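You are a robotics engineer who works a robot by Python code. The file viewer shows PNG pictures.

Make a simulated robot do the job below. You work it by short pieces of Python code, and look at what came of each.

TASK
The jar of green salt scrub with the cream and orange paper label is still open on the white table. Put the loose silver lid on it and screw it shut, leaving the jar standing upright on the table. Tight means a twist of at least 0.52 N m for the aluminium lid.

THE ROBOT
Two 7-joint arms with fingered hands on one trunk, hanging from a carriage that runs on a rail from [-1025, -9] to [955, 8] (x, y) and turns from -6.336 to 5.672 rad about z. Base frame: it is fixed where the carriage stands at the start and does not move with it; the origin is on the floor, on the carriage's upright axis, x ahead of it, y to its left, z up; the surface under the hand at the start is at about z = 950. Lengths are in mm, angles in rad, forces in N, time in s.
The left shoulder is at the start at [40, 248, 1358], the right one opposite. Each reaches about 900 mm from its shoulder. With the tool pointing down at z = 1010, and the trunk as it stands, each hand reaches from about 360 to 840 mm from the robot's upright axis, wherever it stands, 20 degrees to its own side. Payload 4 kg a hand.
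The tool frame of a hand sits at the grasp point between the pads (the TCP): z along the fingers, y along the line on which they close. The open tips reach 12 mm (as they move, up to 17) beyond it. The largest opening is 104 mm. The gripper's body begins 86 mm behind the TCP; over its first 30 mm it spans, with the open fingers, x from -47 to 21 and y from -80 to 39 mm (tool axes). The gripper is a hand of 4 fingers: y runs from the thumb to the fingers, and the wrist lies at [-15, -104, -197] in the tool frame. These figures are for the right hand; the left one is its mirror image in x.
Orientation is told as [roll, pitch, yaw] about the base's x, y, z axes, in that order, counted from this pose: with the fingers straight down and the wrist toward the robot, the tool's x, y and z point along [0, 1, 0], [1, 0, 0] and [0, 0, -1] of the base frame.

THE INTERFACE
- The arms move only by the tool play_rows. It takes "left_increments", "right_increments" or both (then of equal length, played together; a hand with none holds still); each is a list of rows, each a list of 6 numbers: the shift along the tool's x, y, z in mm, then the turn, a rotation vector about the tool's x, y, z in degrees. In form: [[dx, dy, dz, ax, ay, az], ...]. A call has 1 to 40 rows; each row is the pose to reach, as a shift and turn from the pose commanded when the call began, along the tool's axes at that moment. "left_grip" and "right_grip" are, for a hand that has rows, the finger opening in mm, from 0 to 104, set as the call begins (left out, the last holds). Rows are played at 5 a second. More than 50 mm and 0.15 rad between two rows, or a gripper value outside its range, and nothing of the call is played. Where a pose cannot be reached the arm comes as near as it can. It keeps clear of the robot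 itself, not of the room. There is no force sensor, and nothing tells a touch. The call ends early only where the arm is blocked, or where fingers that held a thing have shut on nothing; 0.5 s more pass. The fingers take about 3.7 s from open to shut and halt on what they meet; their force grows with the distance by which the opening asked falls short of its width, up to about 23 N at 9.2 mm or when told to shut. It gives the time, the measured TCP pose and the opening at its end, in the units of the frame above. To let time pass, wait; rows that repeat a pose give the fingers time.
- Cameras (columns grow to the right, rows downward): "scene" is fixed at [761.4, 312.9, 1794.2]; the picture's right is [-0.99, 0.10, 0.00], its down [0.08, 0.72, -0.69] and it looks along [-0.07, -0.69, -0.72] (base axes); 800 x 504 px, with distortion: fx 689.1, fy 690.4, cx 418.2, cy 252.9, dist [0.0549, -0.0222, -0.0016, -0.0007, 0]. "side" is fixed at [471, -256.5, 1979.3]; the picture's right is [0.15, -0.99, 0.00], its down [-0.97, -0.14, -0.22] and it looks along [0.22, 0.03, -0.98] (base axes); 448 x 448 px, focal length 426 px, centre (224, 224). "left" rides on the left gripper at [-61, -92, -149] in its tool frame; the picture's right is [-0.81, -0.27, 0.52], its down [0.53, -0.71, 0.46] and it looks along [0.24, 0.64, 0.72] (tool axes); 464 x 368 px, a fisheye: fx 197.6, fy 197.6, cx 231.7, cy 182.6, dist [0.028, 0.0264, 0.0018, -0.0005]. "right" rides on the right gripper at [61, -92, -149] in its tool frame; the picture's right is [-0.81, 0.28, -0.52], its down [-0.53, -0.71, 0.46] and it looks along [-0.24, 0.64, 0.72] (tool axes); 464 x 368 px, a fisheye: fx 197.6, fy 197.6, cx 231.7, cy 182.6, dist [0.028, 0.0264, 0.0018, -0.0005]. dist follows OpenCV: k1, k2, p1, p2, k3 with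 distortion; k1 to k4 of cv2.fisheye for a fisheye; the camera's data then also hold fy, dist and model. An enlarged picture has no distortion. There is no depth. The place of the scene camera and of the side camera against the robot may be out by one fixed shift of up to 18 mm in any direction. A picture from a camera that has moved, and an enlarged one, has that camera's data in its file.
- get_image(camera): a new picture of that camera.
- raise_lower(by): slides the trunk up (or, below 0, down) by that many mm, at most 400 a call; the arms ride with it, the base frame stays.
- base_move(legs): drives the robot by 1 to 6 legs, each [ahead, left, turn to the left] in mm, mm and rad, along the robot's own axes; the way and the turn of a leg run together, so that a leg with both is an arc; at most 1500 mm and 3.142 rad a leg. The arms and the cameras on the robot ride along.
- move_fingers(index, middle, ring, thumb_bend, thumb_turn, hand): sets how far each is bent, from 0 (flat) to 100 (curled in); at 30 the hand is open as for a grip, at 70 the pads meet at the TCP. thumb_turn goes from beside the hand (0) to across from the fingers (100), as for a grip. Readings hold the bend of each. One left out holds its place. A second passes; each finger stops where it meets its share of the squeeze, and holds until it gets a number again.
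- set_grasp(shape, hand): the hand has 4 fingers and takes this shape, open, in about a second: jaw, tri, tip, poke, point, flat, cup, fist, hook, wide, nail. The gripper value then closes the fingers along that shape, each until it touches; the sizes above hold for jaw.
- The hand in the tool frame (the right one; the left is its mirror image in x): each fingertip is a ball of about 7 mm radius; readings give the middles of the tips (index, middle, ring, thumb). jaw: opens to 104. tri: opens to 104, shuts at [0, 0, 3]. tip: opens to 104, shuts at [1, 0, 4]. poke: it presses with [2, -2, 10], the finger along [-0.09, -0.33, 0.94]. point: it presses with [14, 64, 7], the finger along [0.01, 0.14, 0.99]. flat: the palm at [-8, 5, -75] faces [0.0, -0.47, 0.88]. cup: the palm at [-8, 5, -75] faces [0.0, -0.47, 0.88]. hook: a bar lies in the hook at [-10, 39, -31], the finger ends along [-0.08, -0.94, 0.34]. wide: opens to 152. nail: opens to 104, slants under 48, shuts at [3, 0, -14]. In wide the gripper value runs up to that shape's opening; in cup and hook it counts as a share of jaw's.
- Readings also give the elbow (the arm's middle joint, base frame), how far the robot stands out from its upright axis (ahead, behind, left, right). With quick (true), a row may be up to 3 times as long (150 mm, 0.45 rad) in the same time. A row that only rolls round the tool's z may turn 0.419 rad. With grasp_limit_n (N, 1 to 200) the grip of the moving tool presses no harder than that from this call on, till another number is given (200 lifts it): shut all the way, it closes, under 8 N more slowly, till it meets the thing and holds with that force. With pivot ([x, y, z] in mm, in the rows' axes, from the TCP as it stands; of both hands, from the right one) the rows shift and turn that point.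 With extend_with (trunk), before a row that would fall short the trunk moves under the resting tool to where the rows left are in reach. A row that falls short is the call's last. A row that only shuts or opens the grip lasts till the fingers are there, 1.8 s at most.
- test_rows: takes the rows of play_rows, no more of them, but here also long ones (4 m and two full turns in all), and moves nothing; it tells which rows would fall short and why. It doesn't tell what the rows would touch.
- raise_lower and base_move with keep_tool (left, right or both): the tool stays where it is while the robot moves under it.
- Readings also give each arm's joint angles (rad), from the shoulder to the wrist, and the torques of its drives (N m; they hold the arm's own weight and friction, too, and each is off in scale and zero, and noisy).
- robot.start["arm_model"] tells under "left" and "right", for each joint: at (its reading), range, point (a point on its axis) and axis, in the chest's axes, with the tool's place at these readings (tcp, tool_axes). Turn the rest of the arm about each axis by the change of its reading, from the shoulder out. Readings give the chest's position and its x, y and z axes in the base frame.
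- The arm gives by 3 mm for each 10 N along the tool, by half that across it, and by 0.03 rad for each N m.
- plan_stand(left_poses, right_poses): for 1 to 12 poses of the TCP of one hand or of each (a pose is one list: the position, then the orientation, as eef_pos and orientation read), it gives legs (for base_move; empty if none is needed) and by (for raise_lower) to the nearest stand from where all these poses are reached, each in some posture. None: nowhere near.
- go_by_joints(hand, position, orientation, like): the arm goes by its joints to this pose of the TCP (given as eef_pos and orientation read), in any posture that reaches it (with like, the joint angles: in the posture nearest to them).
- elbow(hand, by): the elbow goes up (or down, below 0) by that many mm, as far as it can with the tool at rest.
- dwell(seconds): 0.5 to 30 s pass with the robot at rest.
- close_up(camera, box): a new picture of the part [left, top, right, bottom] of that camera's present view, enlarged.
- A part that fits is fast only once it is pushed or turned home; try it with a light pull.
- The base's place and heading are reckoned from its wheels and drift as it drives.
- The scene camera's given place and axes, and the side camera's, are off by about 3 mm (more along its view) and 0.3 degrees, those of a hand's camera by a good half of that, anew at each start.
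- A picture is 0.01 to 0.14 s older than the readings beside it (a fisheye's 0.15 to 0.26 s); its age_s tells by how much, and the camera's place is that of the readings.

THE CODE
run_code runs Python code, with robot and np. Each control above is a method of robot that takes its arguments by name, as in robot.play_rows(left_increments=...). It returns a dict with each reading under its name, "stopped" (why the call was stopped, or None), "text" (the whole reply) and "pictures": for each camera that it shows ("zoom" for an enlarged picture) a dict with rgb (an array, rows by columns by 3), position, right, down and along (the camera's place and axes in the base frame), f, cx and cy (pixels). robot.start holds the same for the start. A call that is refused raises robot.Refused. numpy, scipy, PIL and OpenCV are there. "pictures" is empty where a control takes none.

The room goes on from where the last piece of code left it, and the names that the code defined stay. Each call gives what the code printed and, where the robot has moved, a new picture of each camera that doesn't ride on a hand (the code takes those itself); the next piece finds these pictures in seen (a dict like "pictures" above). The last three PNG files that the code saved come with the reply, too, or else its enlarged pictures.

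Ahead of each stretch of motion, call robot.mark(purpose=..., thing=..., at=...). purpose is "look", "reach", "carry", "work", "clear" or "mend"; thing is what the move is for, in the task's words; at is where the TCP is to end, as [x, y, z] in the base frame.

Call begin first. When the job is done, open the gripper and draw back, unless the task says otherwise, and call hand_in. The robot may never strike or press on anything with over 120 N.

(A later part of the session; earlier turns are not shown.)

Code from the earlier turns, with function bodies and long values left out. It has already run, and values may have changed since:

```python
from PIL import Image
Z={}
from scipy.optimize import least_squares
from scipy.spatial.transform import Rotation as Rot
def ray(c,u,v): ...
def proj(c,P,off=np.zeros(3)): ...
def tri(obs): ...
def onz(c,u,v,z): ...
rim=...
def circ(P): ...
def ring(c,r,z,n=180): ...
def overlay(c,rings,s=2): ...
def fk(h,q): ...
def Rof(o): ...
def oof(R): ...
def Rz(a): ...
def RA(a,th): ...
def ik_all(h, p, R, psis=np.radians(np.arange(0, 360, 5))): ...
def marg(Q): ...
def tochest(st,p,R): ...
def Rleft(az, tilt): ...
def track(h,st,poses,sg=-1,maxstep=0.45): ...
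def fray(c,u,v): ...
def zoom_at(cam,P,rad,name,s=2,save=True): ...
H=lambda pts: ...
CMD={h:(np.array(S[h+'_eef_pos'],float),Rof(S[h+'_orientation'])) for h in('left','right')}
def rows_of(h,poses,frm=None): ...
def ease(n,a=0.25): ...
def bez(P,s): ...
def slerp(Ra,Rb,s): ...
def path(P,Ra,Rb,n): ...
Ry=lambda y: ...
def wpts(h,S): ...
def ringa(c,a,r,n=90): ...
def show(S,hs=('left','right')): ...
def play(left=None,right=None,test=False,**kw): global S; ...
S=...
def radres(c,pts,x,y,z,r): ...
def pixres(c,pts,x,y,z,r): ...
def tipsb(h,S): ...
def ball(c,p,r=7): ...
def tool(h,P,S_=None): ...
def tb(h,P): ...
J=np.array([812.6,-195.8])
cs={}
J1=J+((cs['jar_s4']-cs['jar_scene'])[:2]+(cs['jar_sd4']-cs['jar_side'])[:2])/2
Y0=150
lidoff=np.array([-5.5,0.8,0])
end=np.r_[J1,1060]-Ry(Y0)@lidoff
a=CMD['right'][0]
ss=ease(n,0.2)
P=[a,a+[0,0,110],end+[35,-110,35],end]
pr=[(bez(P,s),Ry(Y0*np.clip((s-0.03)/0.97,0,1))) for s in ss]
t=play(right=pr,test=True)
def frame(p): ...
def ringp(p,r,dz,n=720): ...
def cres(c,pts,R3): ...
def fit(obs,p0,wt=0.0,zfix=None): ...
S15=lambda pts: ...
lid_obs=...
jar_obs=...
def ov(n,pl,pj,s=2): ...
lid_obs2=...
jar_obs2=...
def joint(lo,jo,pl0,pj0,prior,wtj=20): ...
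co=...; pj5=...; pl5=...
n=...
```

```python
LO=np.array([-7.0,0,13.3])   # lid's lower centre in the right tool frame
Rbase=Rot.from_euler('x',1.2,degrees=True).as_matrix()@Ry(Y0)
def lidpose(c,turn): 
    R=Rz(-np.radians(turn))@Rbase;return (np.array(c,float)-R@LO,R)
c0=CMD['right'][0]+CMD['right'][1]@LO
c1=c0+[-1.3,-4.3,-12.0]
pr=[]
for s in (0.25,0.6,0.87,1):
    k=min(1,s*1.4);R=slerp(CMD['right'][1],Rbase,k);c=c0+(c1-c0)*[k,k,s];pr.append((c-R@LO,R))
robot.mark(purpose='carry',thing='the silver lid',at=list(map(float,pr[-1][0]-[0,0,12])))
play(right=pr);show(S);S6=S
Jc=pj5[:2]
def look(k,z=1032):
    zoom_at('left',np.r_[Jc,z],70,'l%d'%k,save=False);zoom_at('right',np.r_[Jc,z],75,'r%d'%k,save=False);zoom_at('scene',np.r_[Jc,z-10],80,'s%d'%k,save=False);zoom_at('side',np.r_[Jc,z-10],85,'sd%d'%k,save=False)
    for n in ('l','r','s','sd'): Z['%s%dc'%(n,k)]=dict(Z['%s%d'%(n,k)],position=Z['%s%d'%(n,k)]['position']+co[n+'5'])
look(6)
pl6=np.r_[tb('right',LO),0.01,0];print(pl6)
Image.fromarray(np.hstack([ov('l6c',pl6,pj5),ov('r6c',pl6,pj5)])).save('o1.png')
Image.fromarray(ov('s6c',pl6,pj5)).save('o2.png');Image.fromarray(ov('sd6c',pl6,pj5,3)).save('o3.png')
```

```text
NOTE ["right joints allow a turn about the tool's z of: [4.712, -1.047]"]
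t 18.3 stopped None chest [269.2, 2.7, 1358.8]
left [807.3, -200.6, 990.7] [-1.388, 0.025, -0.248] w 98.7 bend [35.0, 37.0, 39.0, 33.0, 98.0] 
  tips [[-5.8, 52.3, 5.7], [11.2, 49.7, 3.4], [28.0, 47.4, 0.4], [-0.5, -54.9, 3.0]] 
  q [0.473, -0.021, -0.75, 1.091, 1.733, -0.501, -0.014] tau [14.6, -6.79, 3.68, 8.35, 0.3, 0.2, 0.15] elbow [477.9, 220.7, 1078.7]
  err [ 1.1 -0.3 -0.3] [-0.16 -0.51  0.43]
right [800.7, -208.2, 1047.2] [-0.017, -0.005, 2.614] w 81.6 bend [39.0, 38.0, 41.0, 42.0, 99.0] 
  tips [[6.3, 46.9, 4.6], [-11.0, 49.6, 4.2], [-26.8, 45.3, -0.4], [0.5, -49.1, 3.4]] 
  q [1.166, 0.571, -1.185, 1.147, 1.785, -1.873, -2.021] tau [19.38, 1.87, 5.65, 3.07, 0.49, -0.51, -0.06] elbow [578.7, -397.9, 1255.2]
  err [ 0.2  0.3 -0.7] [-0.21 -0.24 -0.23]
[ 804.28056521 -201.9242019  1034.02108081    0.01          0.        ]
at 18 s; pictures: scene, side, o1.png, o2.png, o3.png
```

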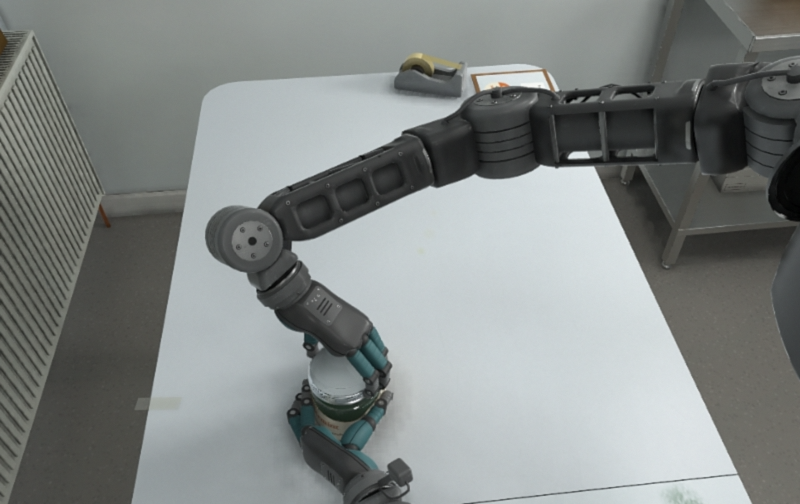

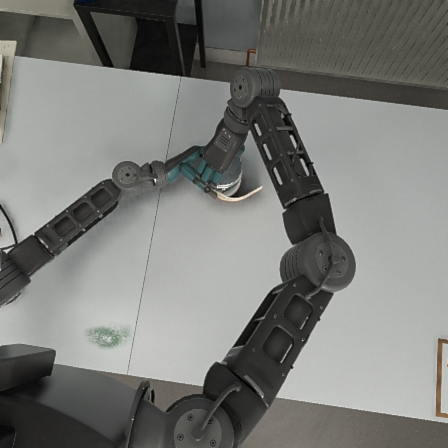

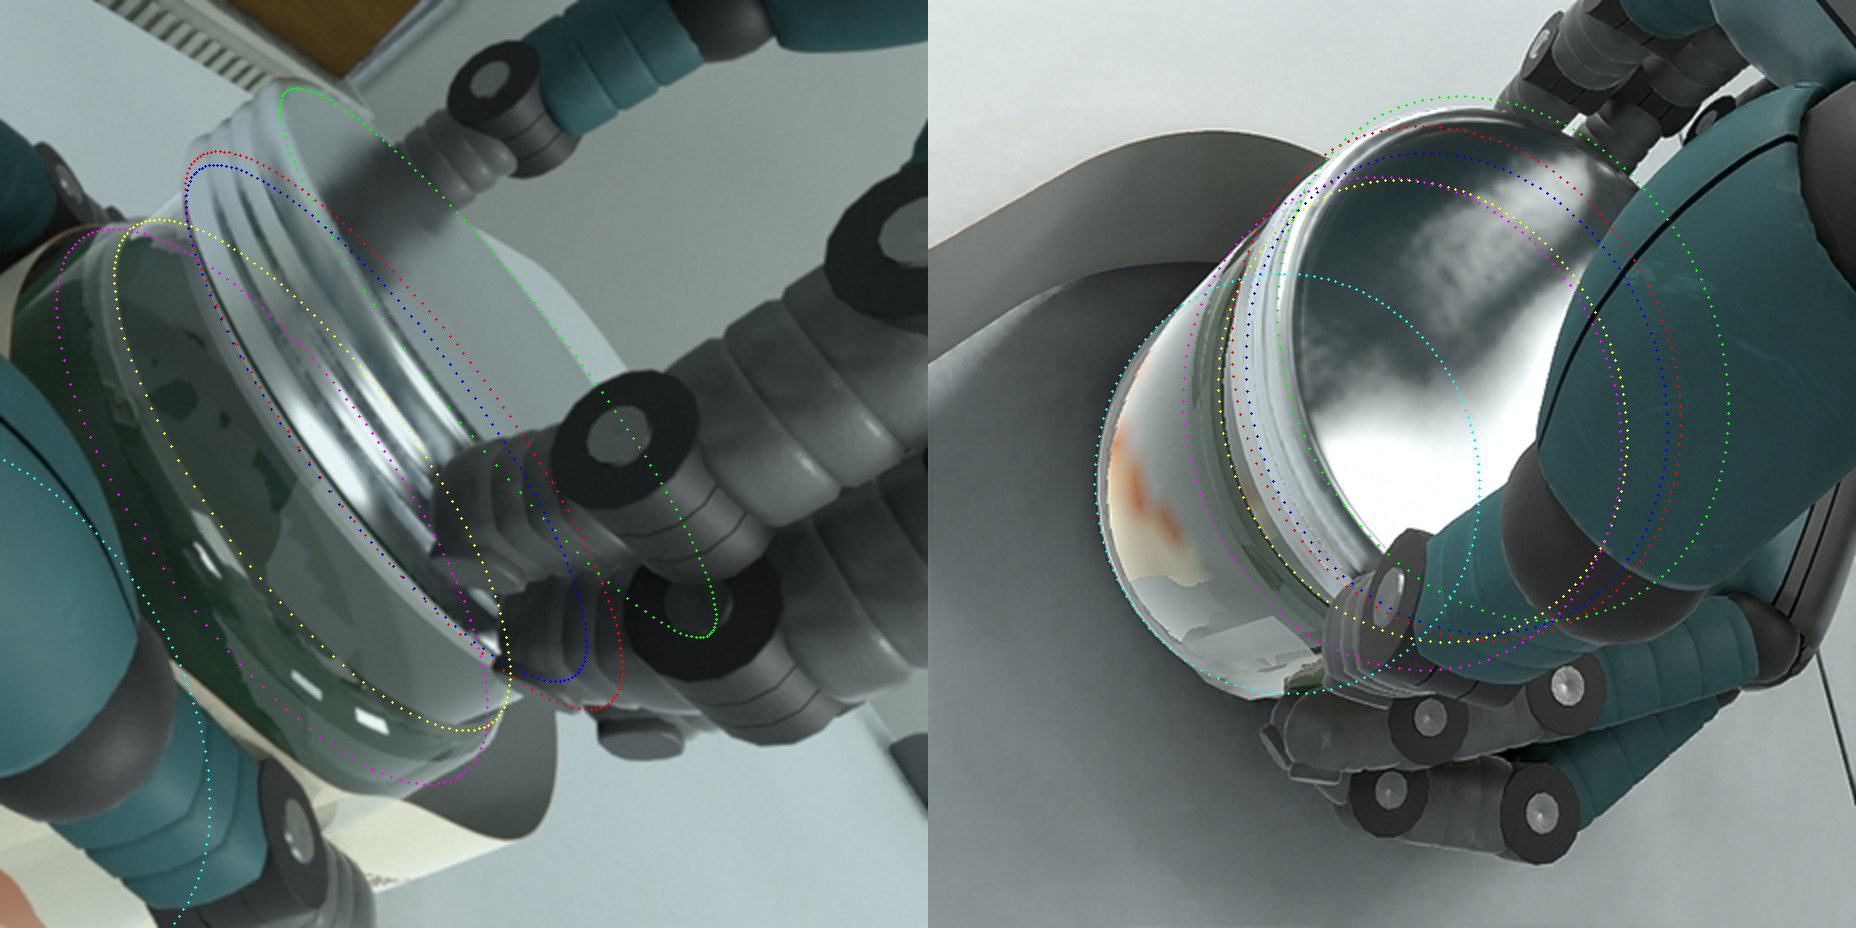

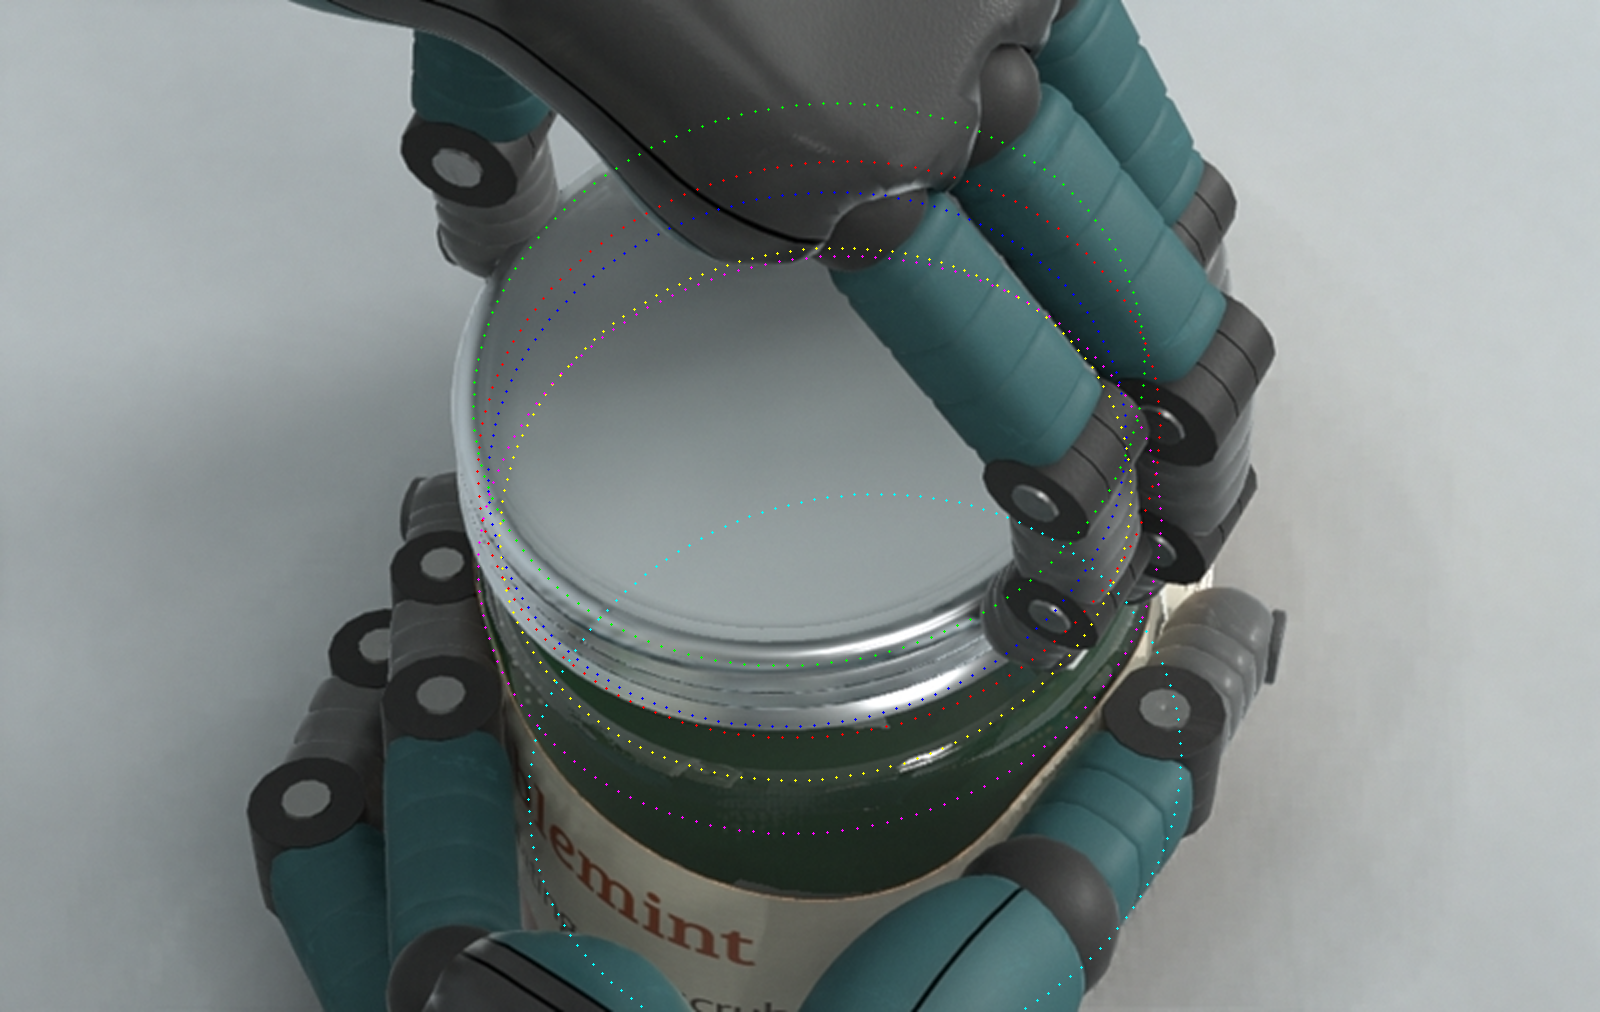

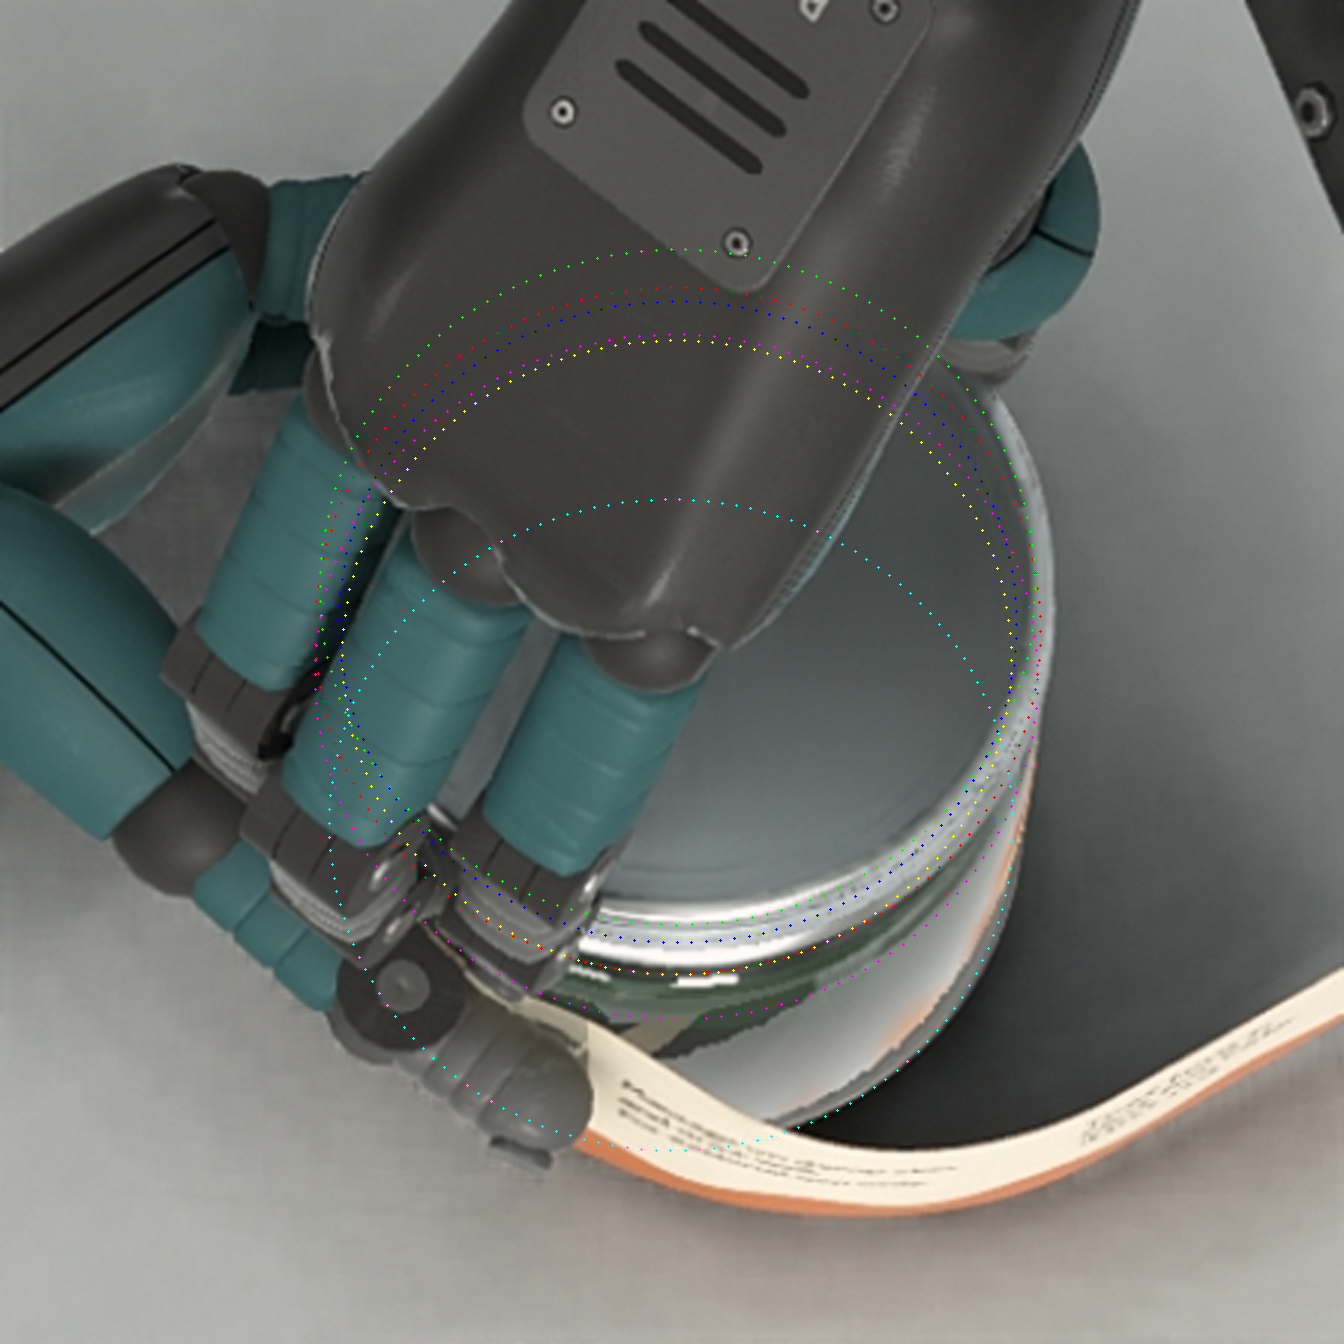

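```python
T3=lambda pts:[(u/3,v/3) for u,v in pts]
HR=lambda pts:[((u-928)/2,v/2) for u,v in pts]
lo=[('l6',H([(184,175),(190,225),(220,300),(265,385),(320,470),(385,550),(440,610),(485,650)]),45.3,0),
('l6',H([(320,92),(370,130),(480,230),(600,375)]),44,15.3),
('r6',HR([(1224,385),(1232,305),(1255,245),(1235,465),(1270,540),(1320,601)]),45.5,0.3),
('r6',HR([(1345,146),(1400,117),(1460,107),(1530,119),(1625,175)]),44.3,15),
('s6',H([(520,610),(580,672),(680,717),(790,730),(890,715),(990,673)]),45.5,0.3),
('s6',H([(451,410),(465,325),(570,194)]),44.3,15),
('sd6',T3([(600,958),(680,968),(780,953),(880,905),(970,825),(1035,715)]),45.5,0.3),('sd6',T3([(1020,440),(1050,540)]),44.5,14.5)]
for n in ('l','r','s','sd'): Z[n+'6x']=Z[n+'6c']
p6=fit([(n+'x',a,b,c_) for n,a,b,c_ in lo],pl6);print('to jar',(pj5[:3]-p6[:3]).round(1),'in tool',tool('right',p6[:3]).round(1))
p6b=fit([(n+'x',a,b,c_) for n,a,b,c_ in lo if n!='r6'],pl6);print('to jar',(pj5[:3]-p6b[:3]).round(1))
```

```text
[ 806.5 -203.4 1033.5] tilt deg [ 0.4 -0.2] rms 0.7
to jar [-0.4  1.7 -1.4] in tool [-6.8 -2.6 13.8]
[ 805.9 -203.1 1034. ] tilt deg [0.4 0.3] rms 0.51
to jar [ 0.1  1.4 -2. ]
at 18 s; pictures: none, as the robot has not moved
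```

```python
LO=np.array([-6.8,-1.6,13.5])
c0=CMD['right'][0]+CMD['right'][1]@LO
c1=c0+[0,1.4,-11.5]
pr=[lidpose(c0+(c1-c0)*[k,k,s],0) for k,s in ((1,0.1),(1,0.35),(1,0.62),(1,0.85),(1,1))]
robot.mark(purpose='carry',thing='the silver lid',at=list(map(float,pr[-1][0])))
play(right=pr);show(S);S7=S
look(7,1026)
pl7=np.r_[tb('right',LO),0.01,0];print(c1,pl7)
def pics(k,pl,pj):
    Image.fromarray(np.hstack([ov('l%dc'%k,pl,pj),ov('r%dc'%k,pl,pj)])).save('o1.png')
    Image.fromarray(ov('s%dc'%k,pl,pj)).save('o2.png');Image.fromarray(ov('sd%dc'%k,pl,pj,2)).save('o3.png')
pics(7,pl7,pj5)
```

```text
NOTE ["right joints allow a turn about the tool's z of: [4.712, -1.047]"]
t 19.6 stopped None chest [269.2, 2.6, 1358.8]
left [807.3, -200.4, 990.6] [-1.391, 0.025, -0.251] w 98.7 bend [35.0, 37.0, 39.0, 33.0, 98.0] 
  tips [[-5.8, 52.3, 5.7], [11.2, 49.7, 3.4], [27.4, 48.8, 0.8], [1.6, -55.1, 3.9]] 
  q [0.473, -0.023, -0.749, 1.089, 1.735, -0.503, -0.019] tau [14.26, -7.68, 3.65, 8.24, 0.5, 0.05, 0.2] elbow [477.9, 220.7, 1078.7]
  err [ 1.1 -0.1 -0.4] [-0.33 -0.47  0.26]
right [801.8, -208.0, 1037.1] [-0.015, -0.005, 2.614] w 81.5 bend [39.0, 38.0, 41.0, 41.0, 98.0] 
  tips [[6.3, 46.9, 4.6], [-11.0, 49.6, 4.2], [-26.8, 45.3, -0.4], [0.9, -48.5, 2.9]] 
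  q [1.154, 0.562, -1.189, 1.134, 1.775, -1.861, -2.032] tau [17.86, 1.36, 5.05, 3.63, 0.41, 0.05, -0.08] elbow [578.7, -394.4, 1252.8]
  err [ 1.3 -0.9  0.7] [-0.31 -0.18 -0.23]
[ 805.24737414 -201.7763826  1022.97966259] [ 806.6495965  -202.72215166 1023.69568239    0.01          0.        ]
at 20 s; pictures: scene, side, o1.png, o2.png, o3.png
```

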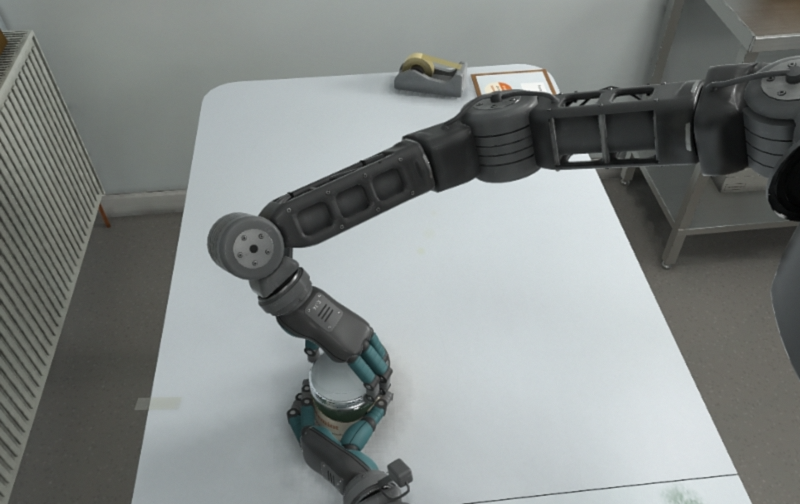

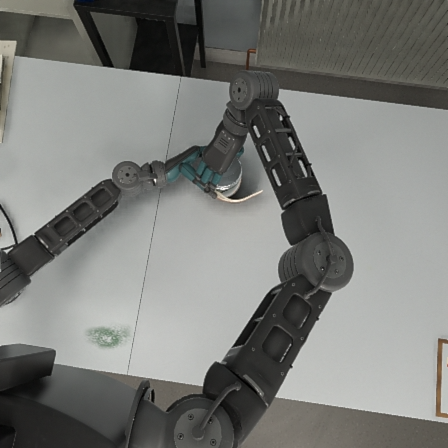

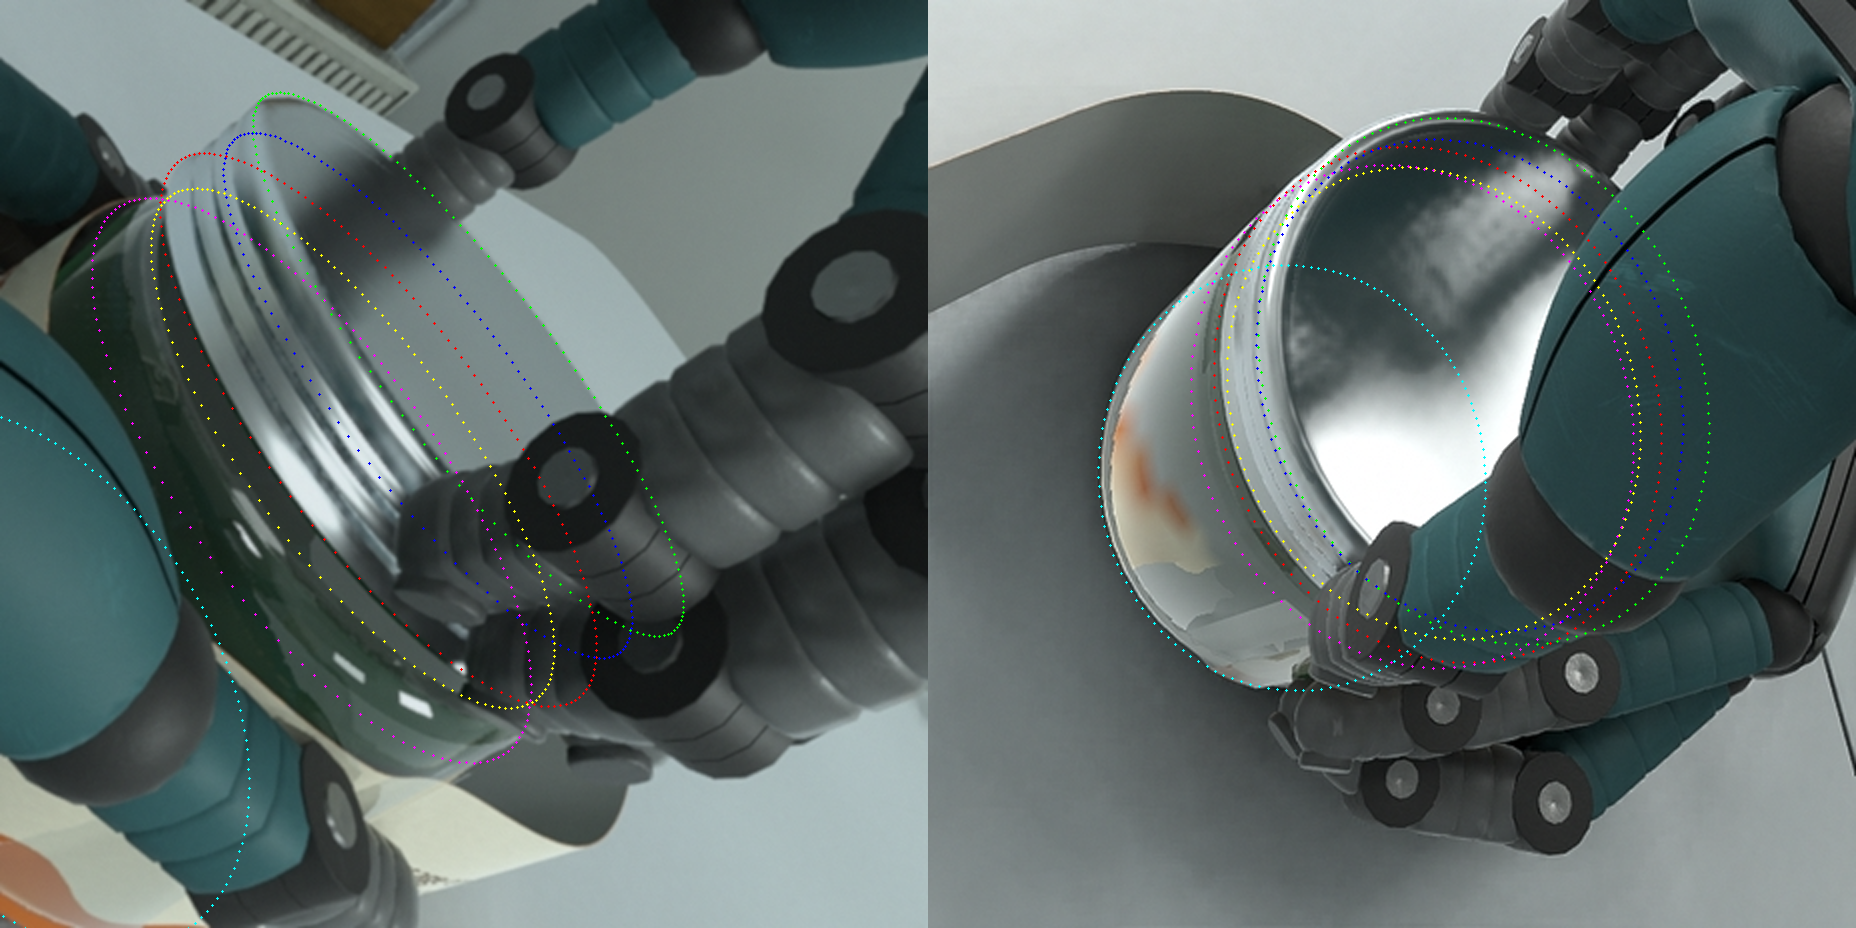

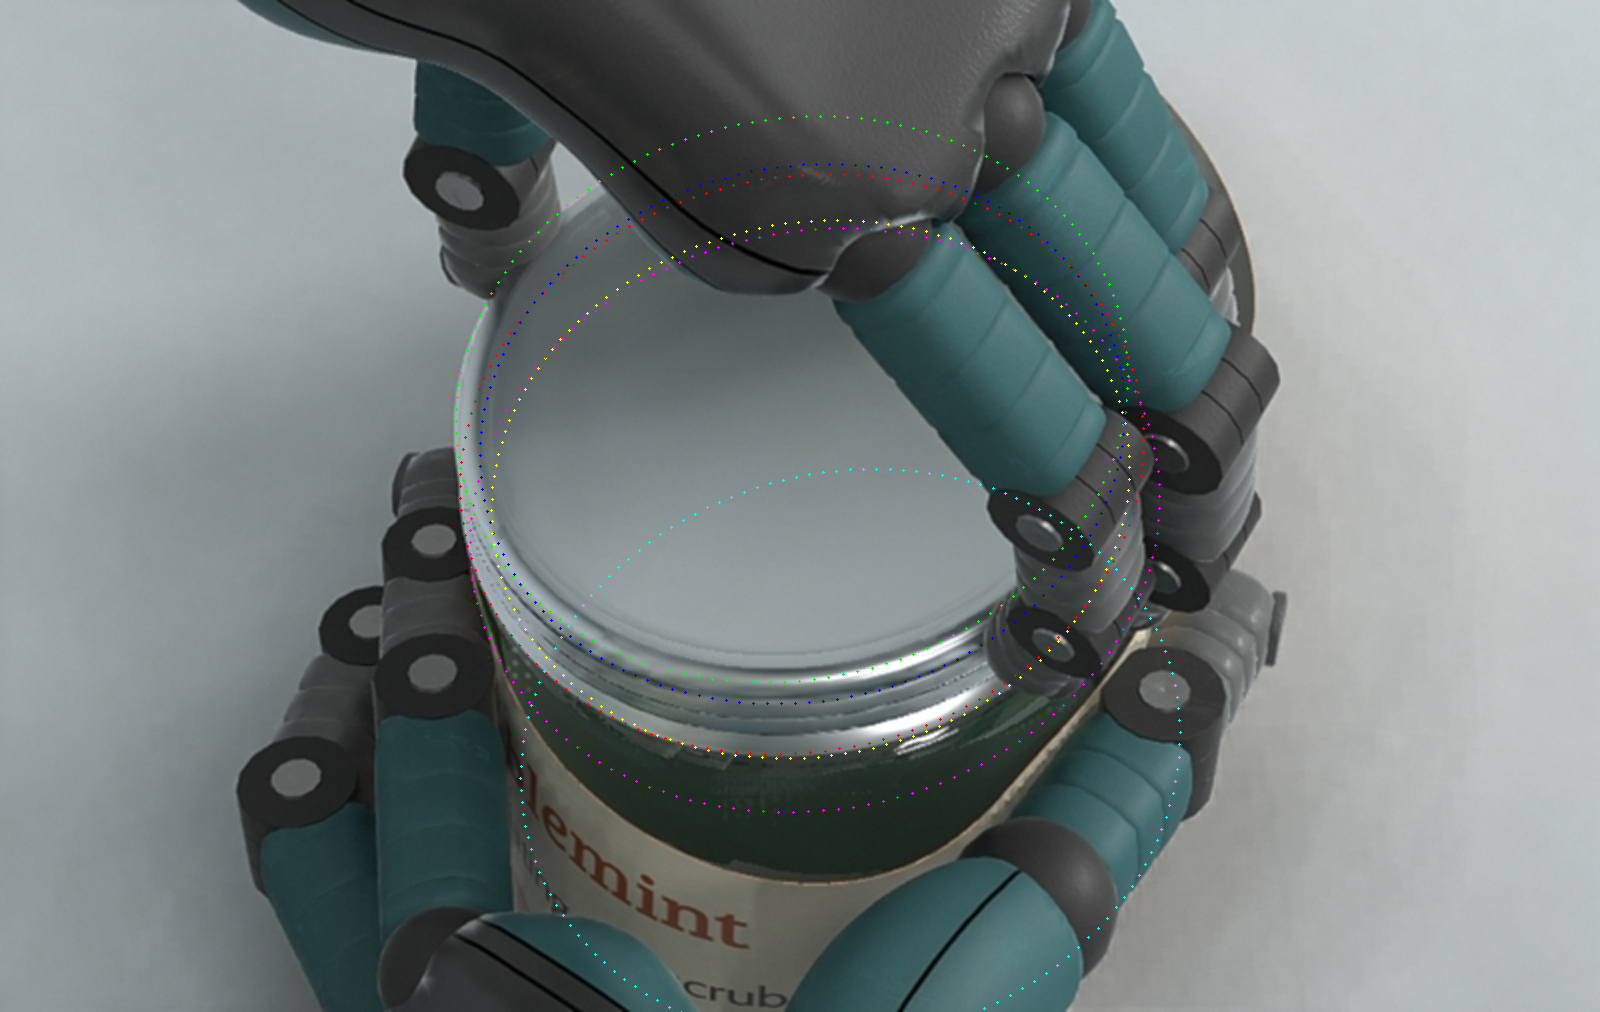

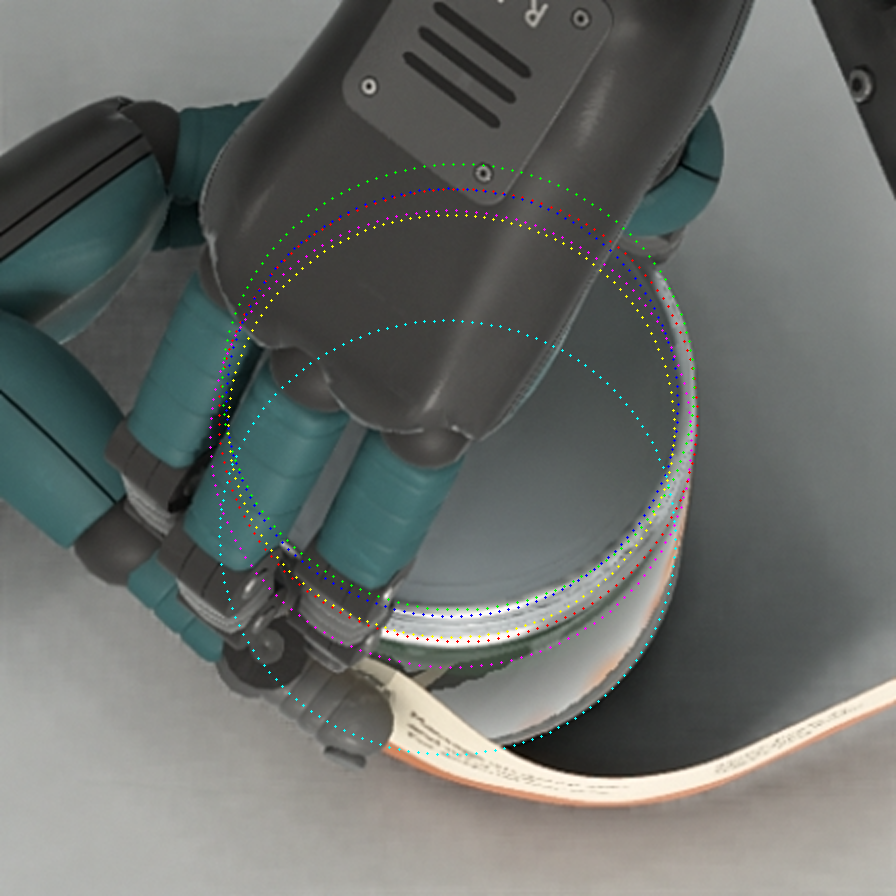

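```python
C=c1.copy();turn=0.
def screw(d,dz,n,dxy=(0,0),pre=0.0):
    global C,turn
    pr=[lidpose(C+[dxy[0]*s,dxy[1]*s,-dz*s-pre*min(1,(i+1)/2)],turn+d*s) for i,s in enumerate(ease(n,min(0.25,1.5/n)))]
    t=play(right=pr,test=True)
    if 'short' in t: print(t);return False
    robot.mark(purpose='work',thing='the silver lid',at=list(map(float,pr[-1][0])))
    play(right=pr);C=C+[dxy[0],dxy[1],-dz-pre];turn+=d;show(S);print('turn',turn,'C',C.round(1),'lid by reading',tb('right',LO).round(1));return True
screw(120,1.4,16,pre=1.3);S8=S
look(8,1026);pics(8,np.r_[tb('right',LO),0,0],pj5)
```

```text
NOTE ["right joints allow a turn about the tool's z of: [2.443, -3.316]"]
t 23.5 stopped None chest [269.3, 2.5, 1358.3]
left [807.5, -201.7, 992.4] [-1.391, 0.03, -0.255] w 98.6 bend [34.0, 37.0, 38.0, 33.0, 99.0] 
  tips [[-5.8, 52.3, 5.7], [11.1, 50.7, 3.5], [27.4, 48.8, 0.8], [2.0, -55.2, 2.6]] 
  q [0.478, -0.021, -0.752, 1.087, 1.733, -0.506, -0.009] tau [14.29, -8.61, 1.99, 9.75, 0.33, -0.57, 0.11] elbow [481.9, 221.6, 1079.9]
  err [ 1.3 -1.4  1.4] [-0.26 -0.19  0.03]
right [803.5, -195.2, 1035.4] [-0.021, -0.01, 0.526] w 82.1 bend [39.0, 38.0, 42.0, 40.0, 99.0] 
  tips [[6.6, 46.2, 3.1], [-10.7, 48.1, 3.9], [-26.1, 43.8, 0.5], [-0.7, -50.4, 2.9]] 
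  q [0.88, 1.012, -1.11, 1.963, 0.923, -0.965, 0.422] tau [13.11, 4.56, 6.41, 2.33, -0.82, 0.89, -0.02] elbow [468.2, -510.3, 1244.9]
  err [ 0.5 -0.3  1.7] [-0.16 -0.06  0.13]
turn 120.0 C [ 805.2 -201.8 1020.3] lid by reading [ 805.8 -202.1 1022. ]
at 24 s; pictures: scene, side, o1.png, o2.png, o3.png
```

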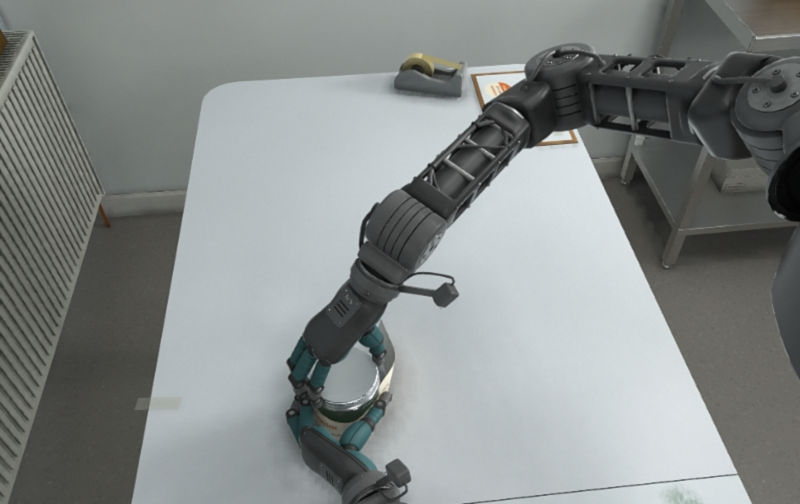

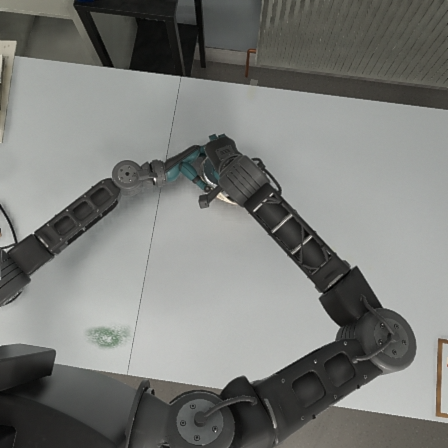

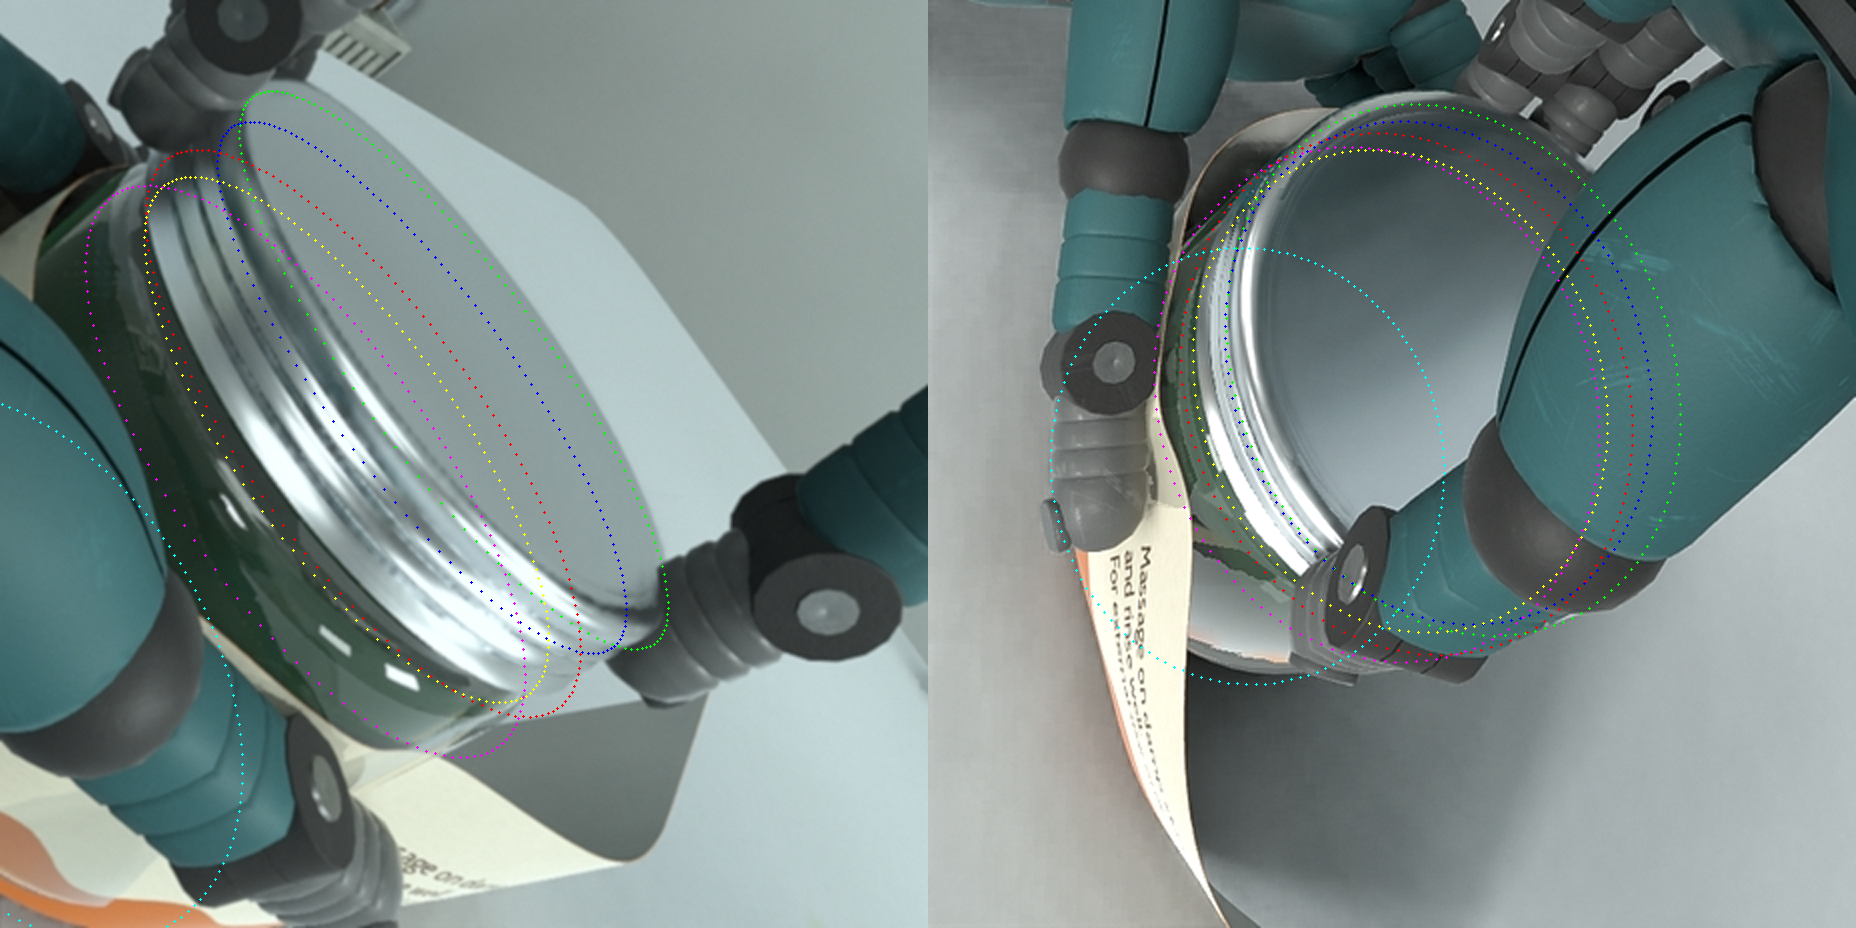

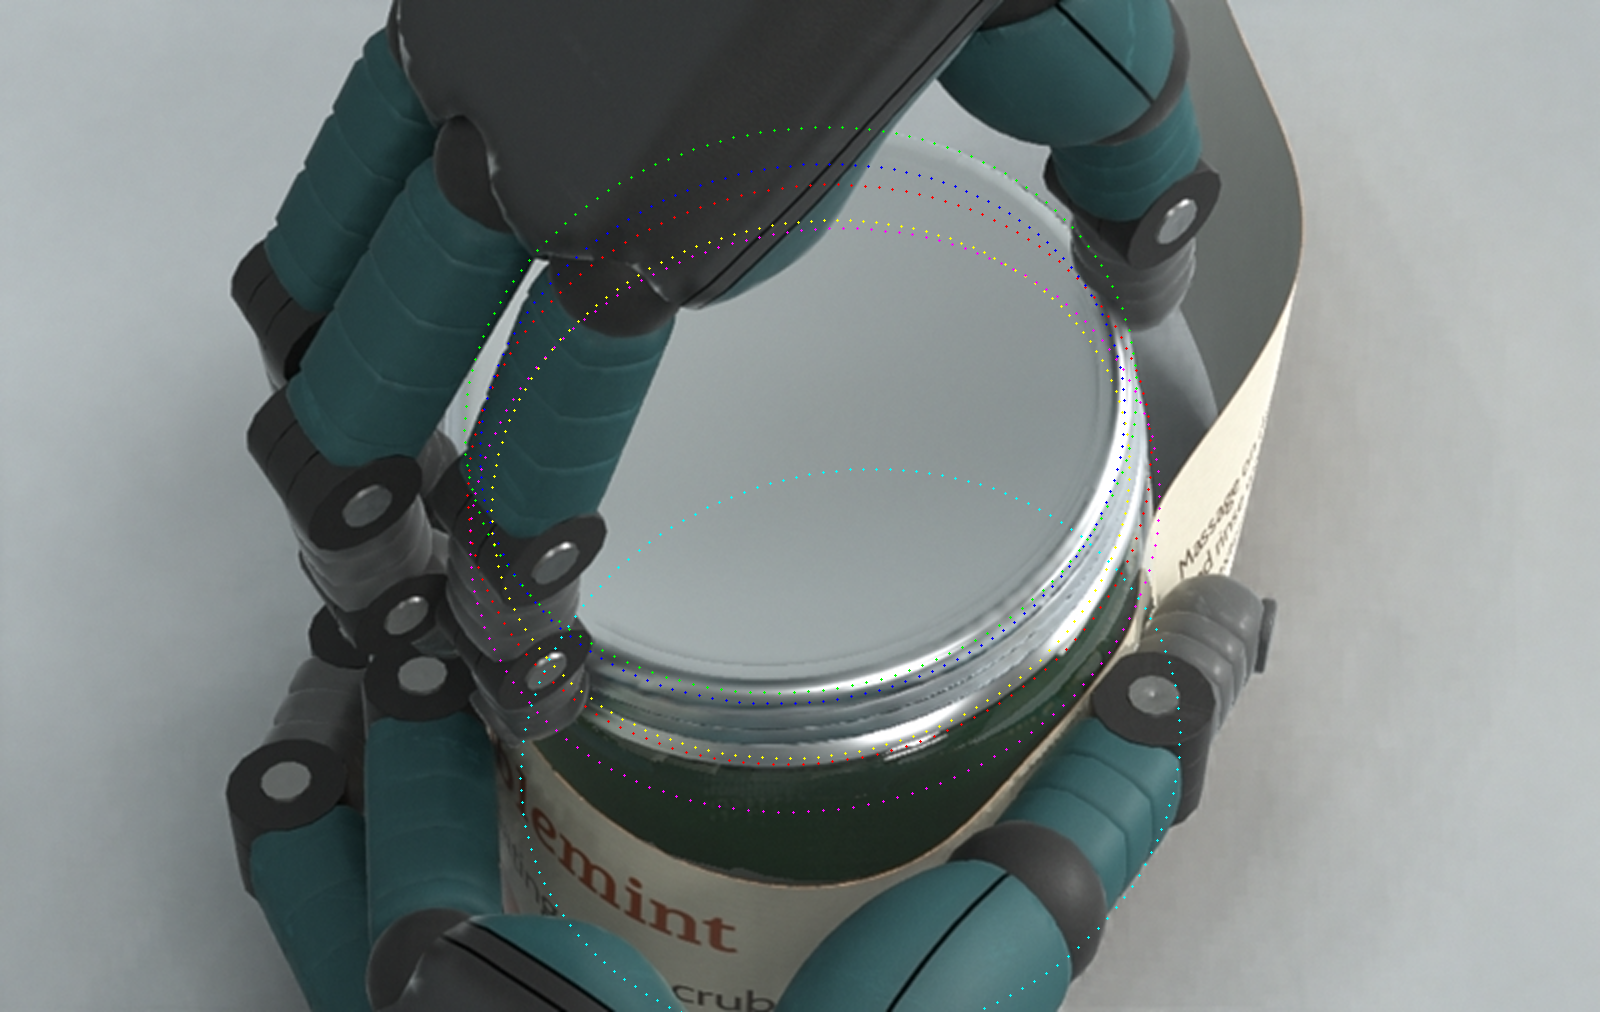

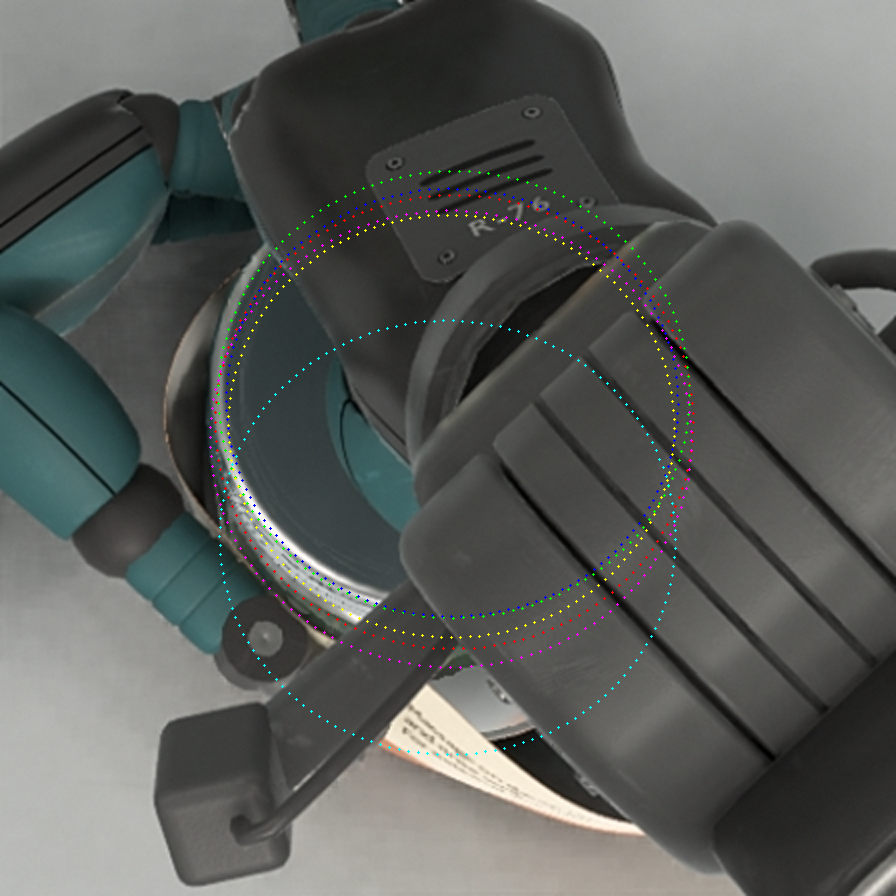

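```python
LO=np.array([-6.5,-0.9,13.5]);C=CMD['right'][0]+CMD['right'][1]@LO;print(C)
ok=screw(130,1.5,17) or screw(115,1.3,16) or screw(100,1.1,14)
S9=S
look(9,1026);pics(9,np.r_[tb('right',LO),0,0],pj5)
```

```text
[ 805.70357479 -201.16656508 1020.28155144]
NOTE ["right joints allow a turn about the tool's z of: [0.349, -5.411]"]
t 27.2 stopped None chest [269.3, 2.0, 1355.3]
left [807.0, -202.1, 992.4] [-1.39, 0.029, -0.259] w 98.6 bend [34.0, 37.0, 38.0, 33.0, 99.0] 
  tips [[-5.8, 52.3, 5.7], [11.1, 50.7, 3.5], [27.4, 48.8, 0.8], [2.0, -55.2, 2.6]] 
  q [0.48, -0.019, -0.754, 1.089, 1.733, -0.508, -0.005] tau [15.07, -8.46, 3.33, 9.77, 0.49, -0.26, 0.23] elbow [479.6, 223.9, 1079.4]
  err [ 0.8 -1.8  1.4] [-0.22 -0.26 -0.2 ]
right [813.6, -202.9, 1034.3] [-0.017, -0.011, -1.735] w 82.4 bend [39.0, 38.0, 41.0, 41.0, 99.0] 
  tips [[5.9, 47.0, 4.3], [-11.0, 48.6, 4.2], [-28.6, 45.7, 0.1], [-2.7, -48.4, 2.6]] 
  q [1.361, 0.476, -1.62, 1.45, 1.136, -2.012, 2.681] tau [16.42, 1.14, 5.0, 0.6, -0.5, -0.08, 0.27] elbow [604.1, -369.1, 1293.3]
  err [1.4 0.2 2.1] [-0.04 -0.06  0.59]
turn 250.0 C [ 805.7 -201.2 1018.8] lid by reading [ 807.1 -201.1 1020.9]
at 27 s; pictures: scene, side, o1.png, o2.png, o3.png
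```

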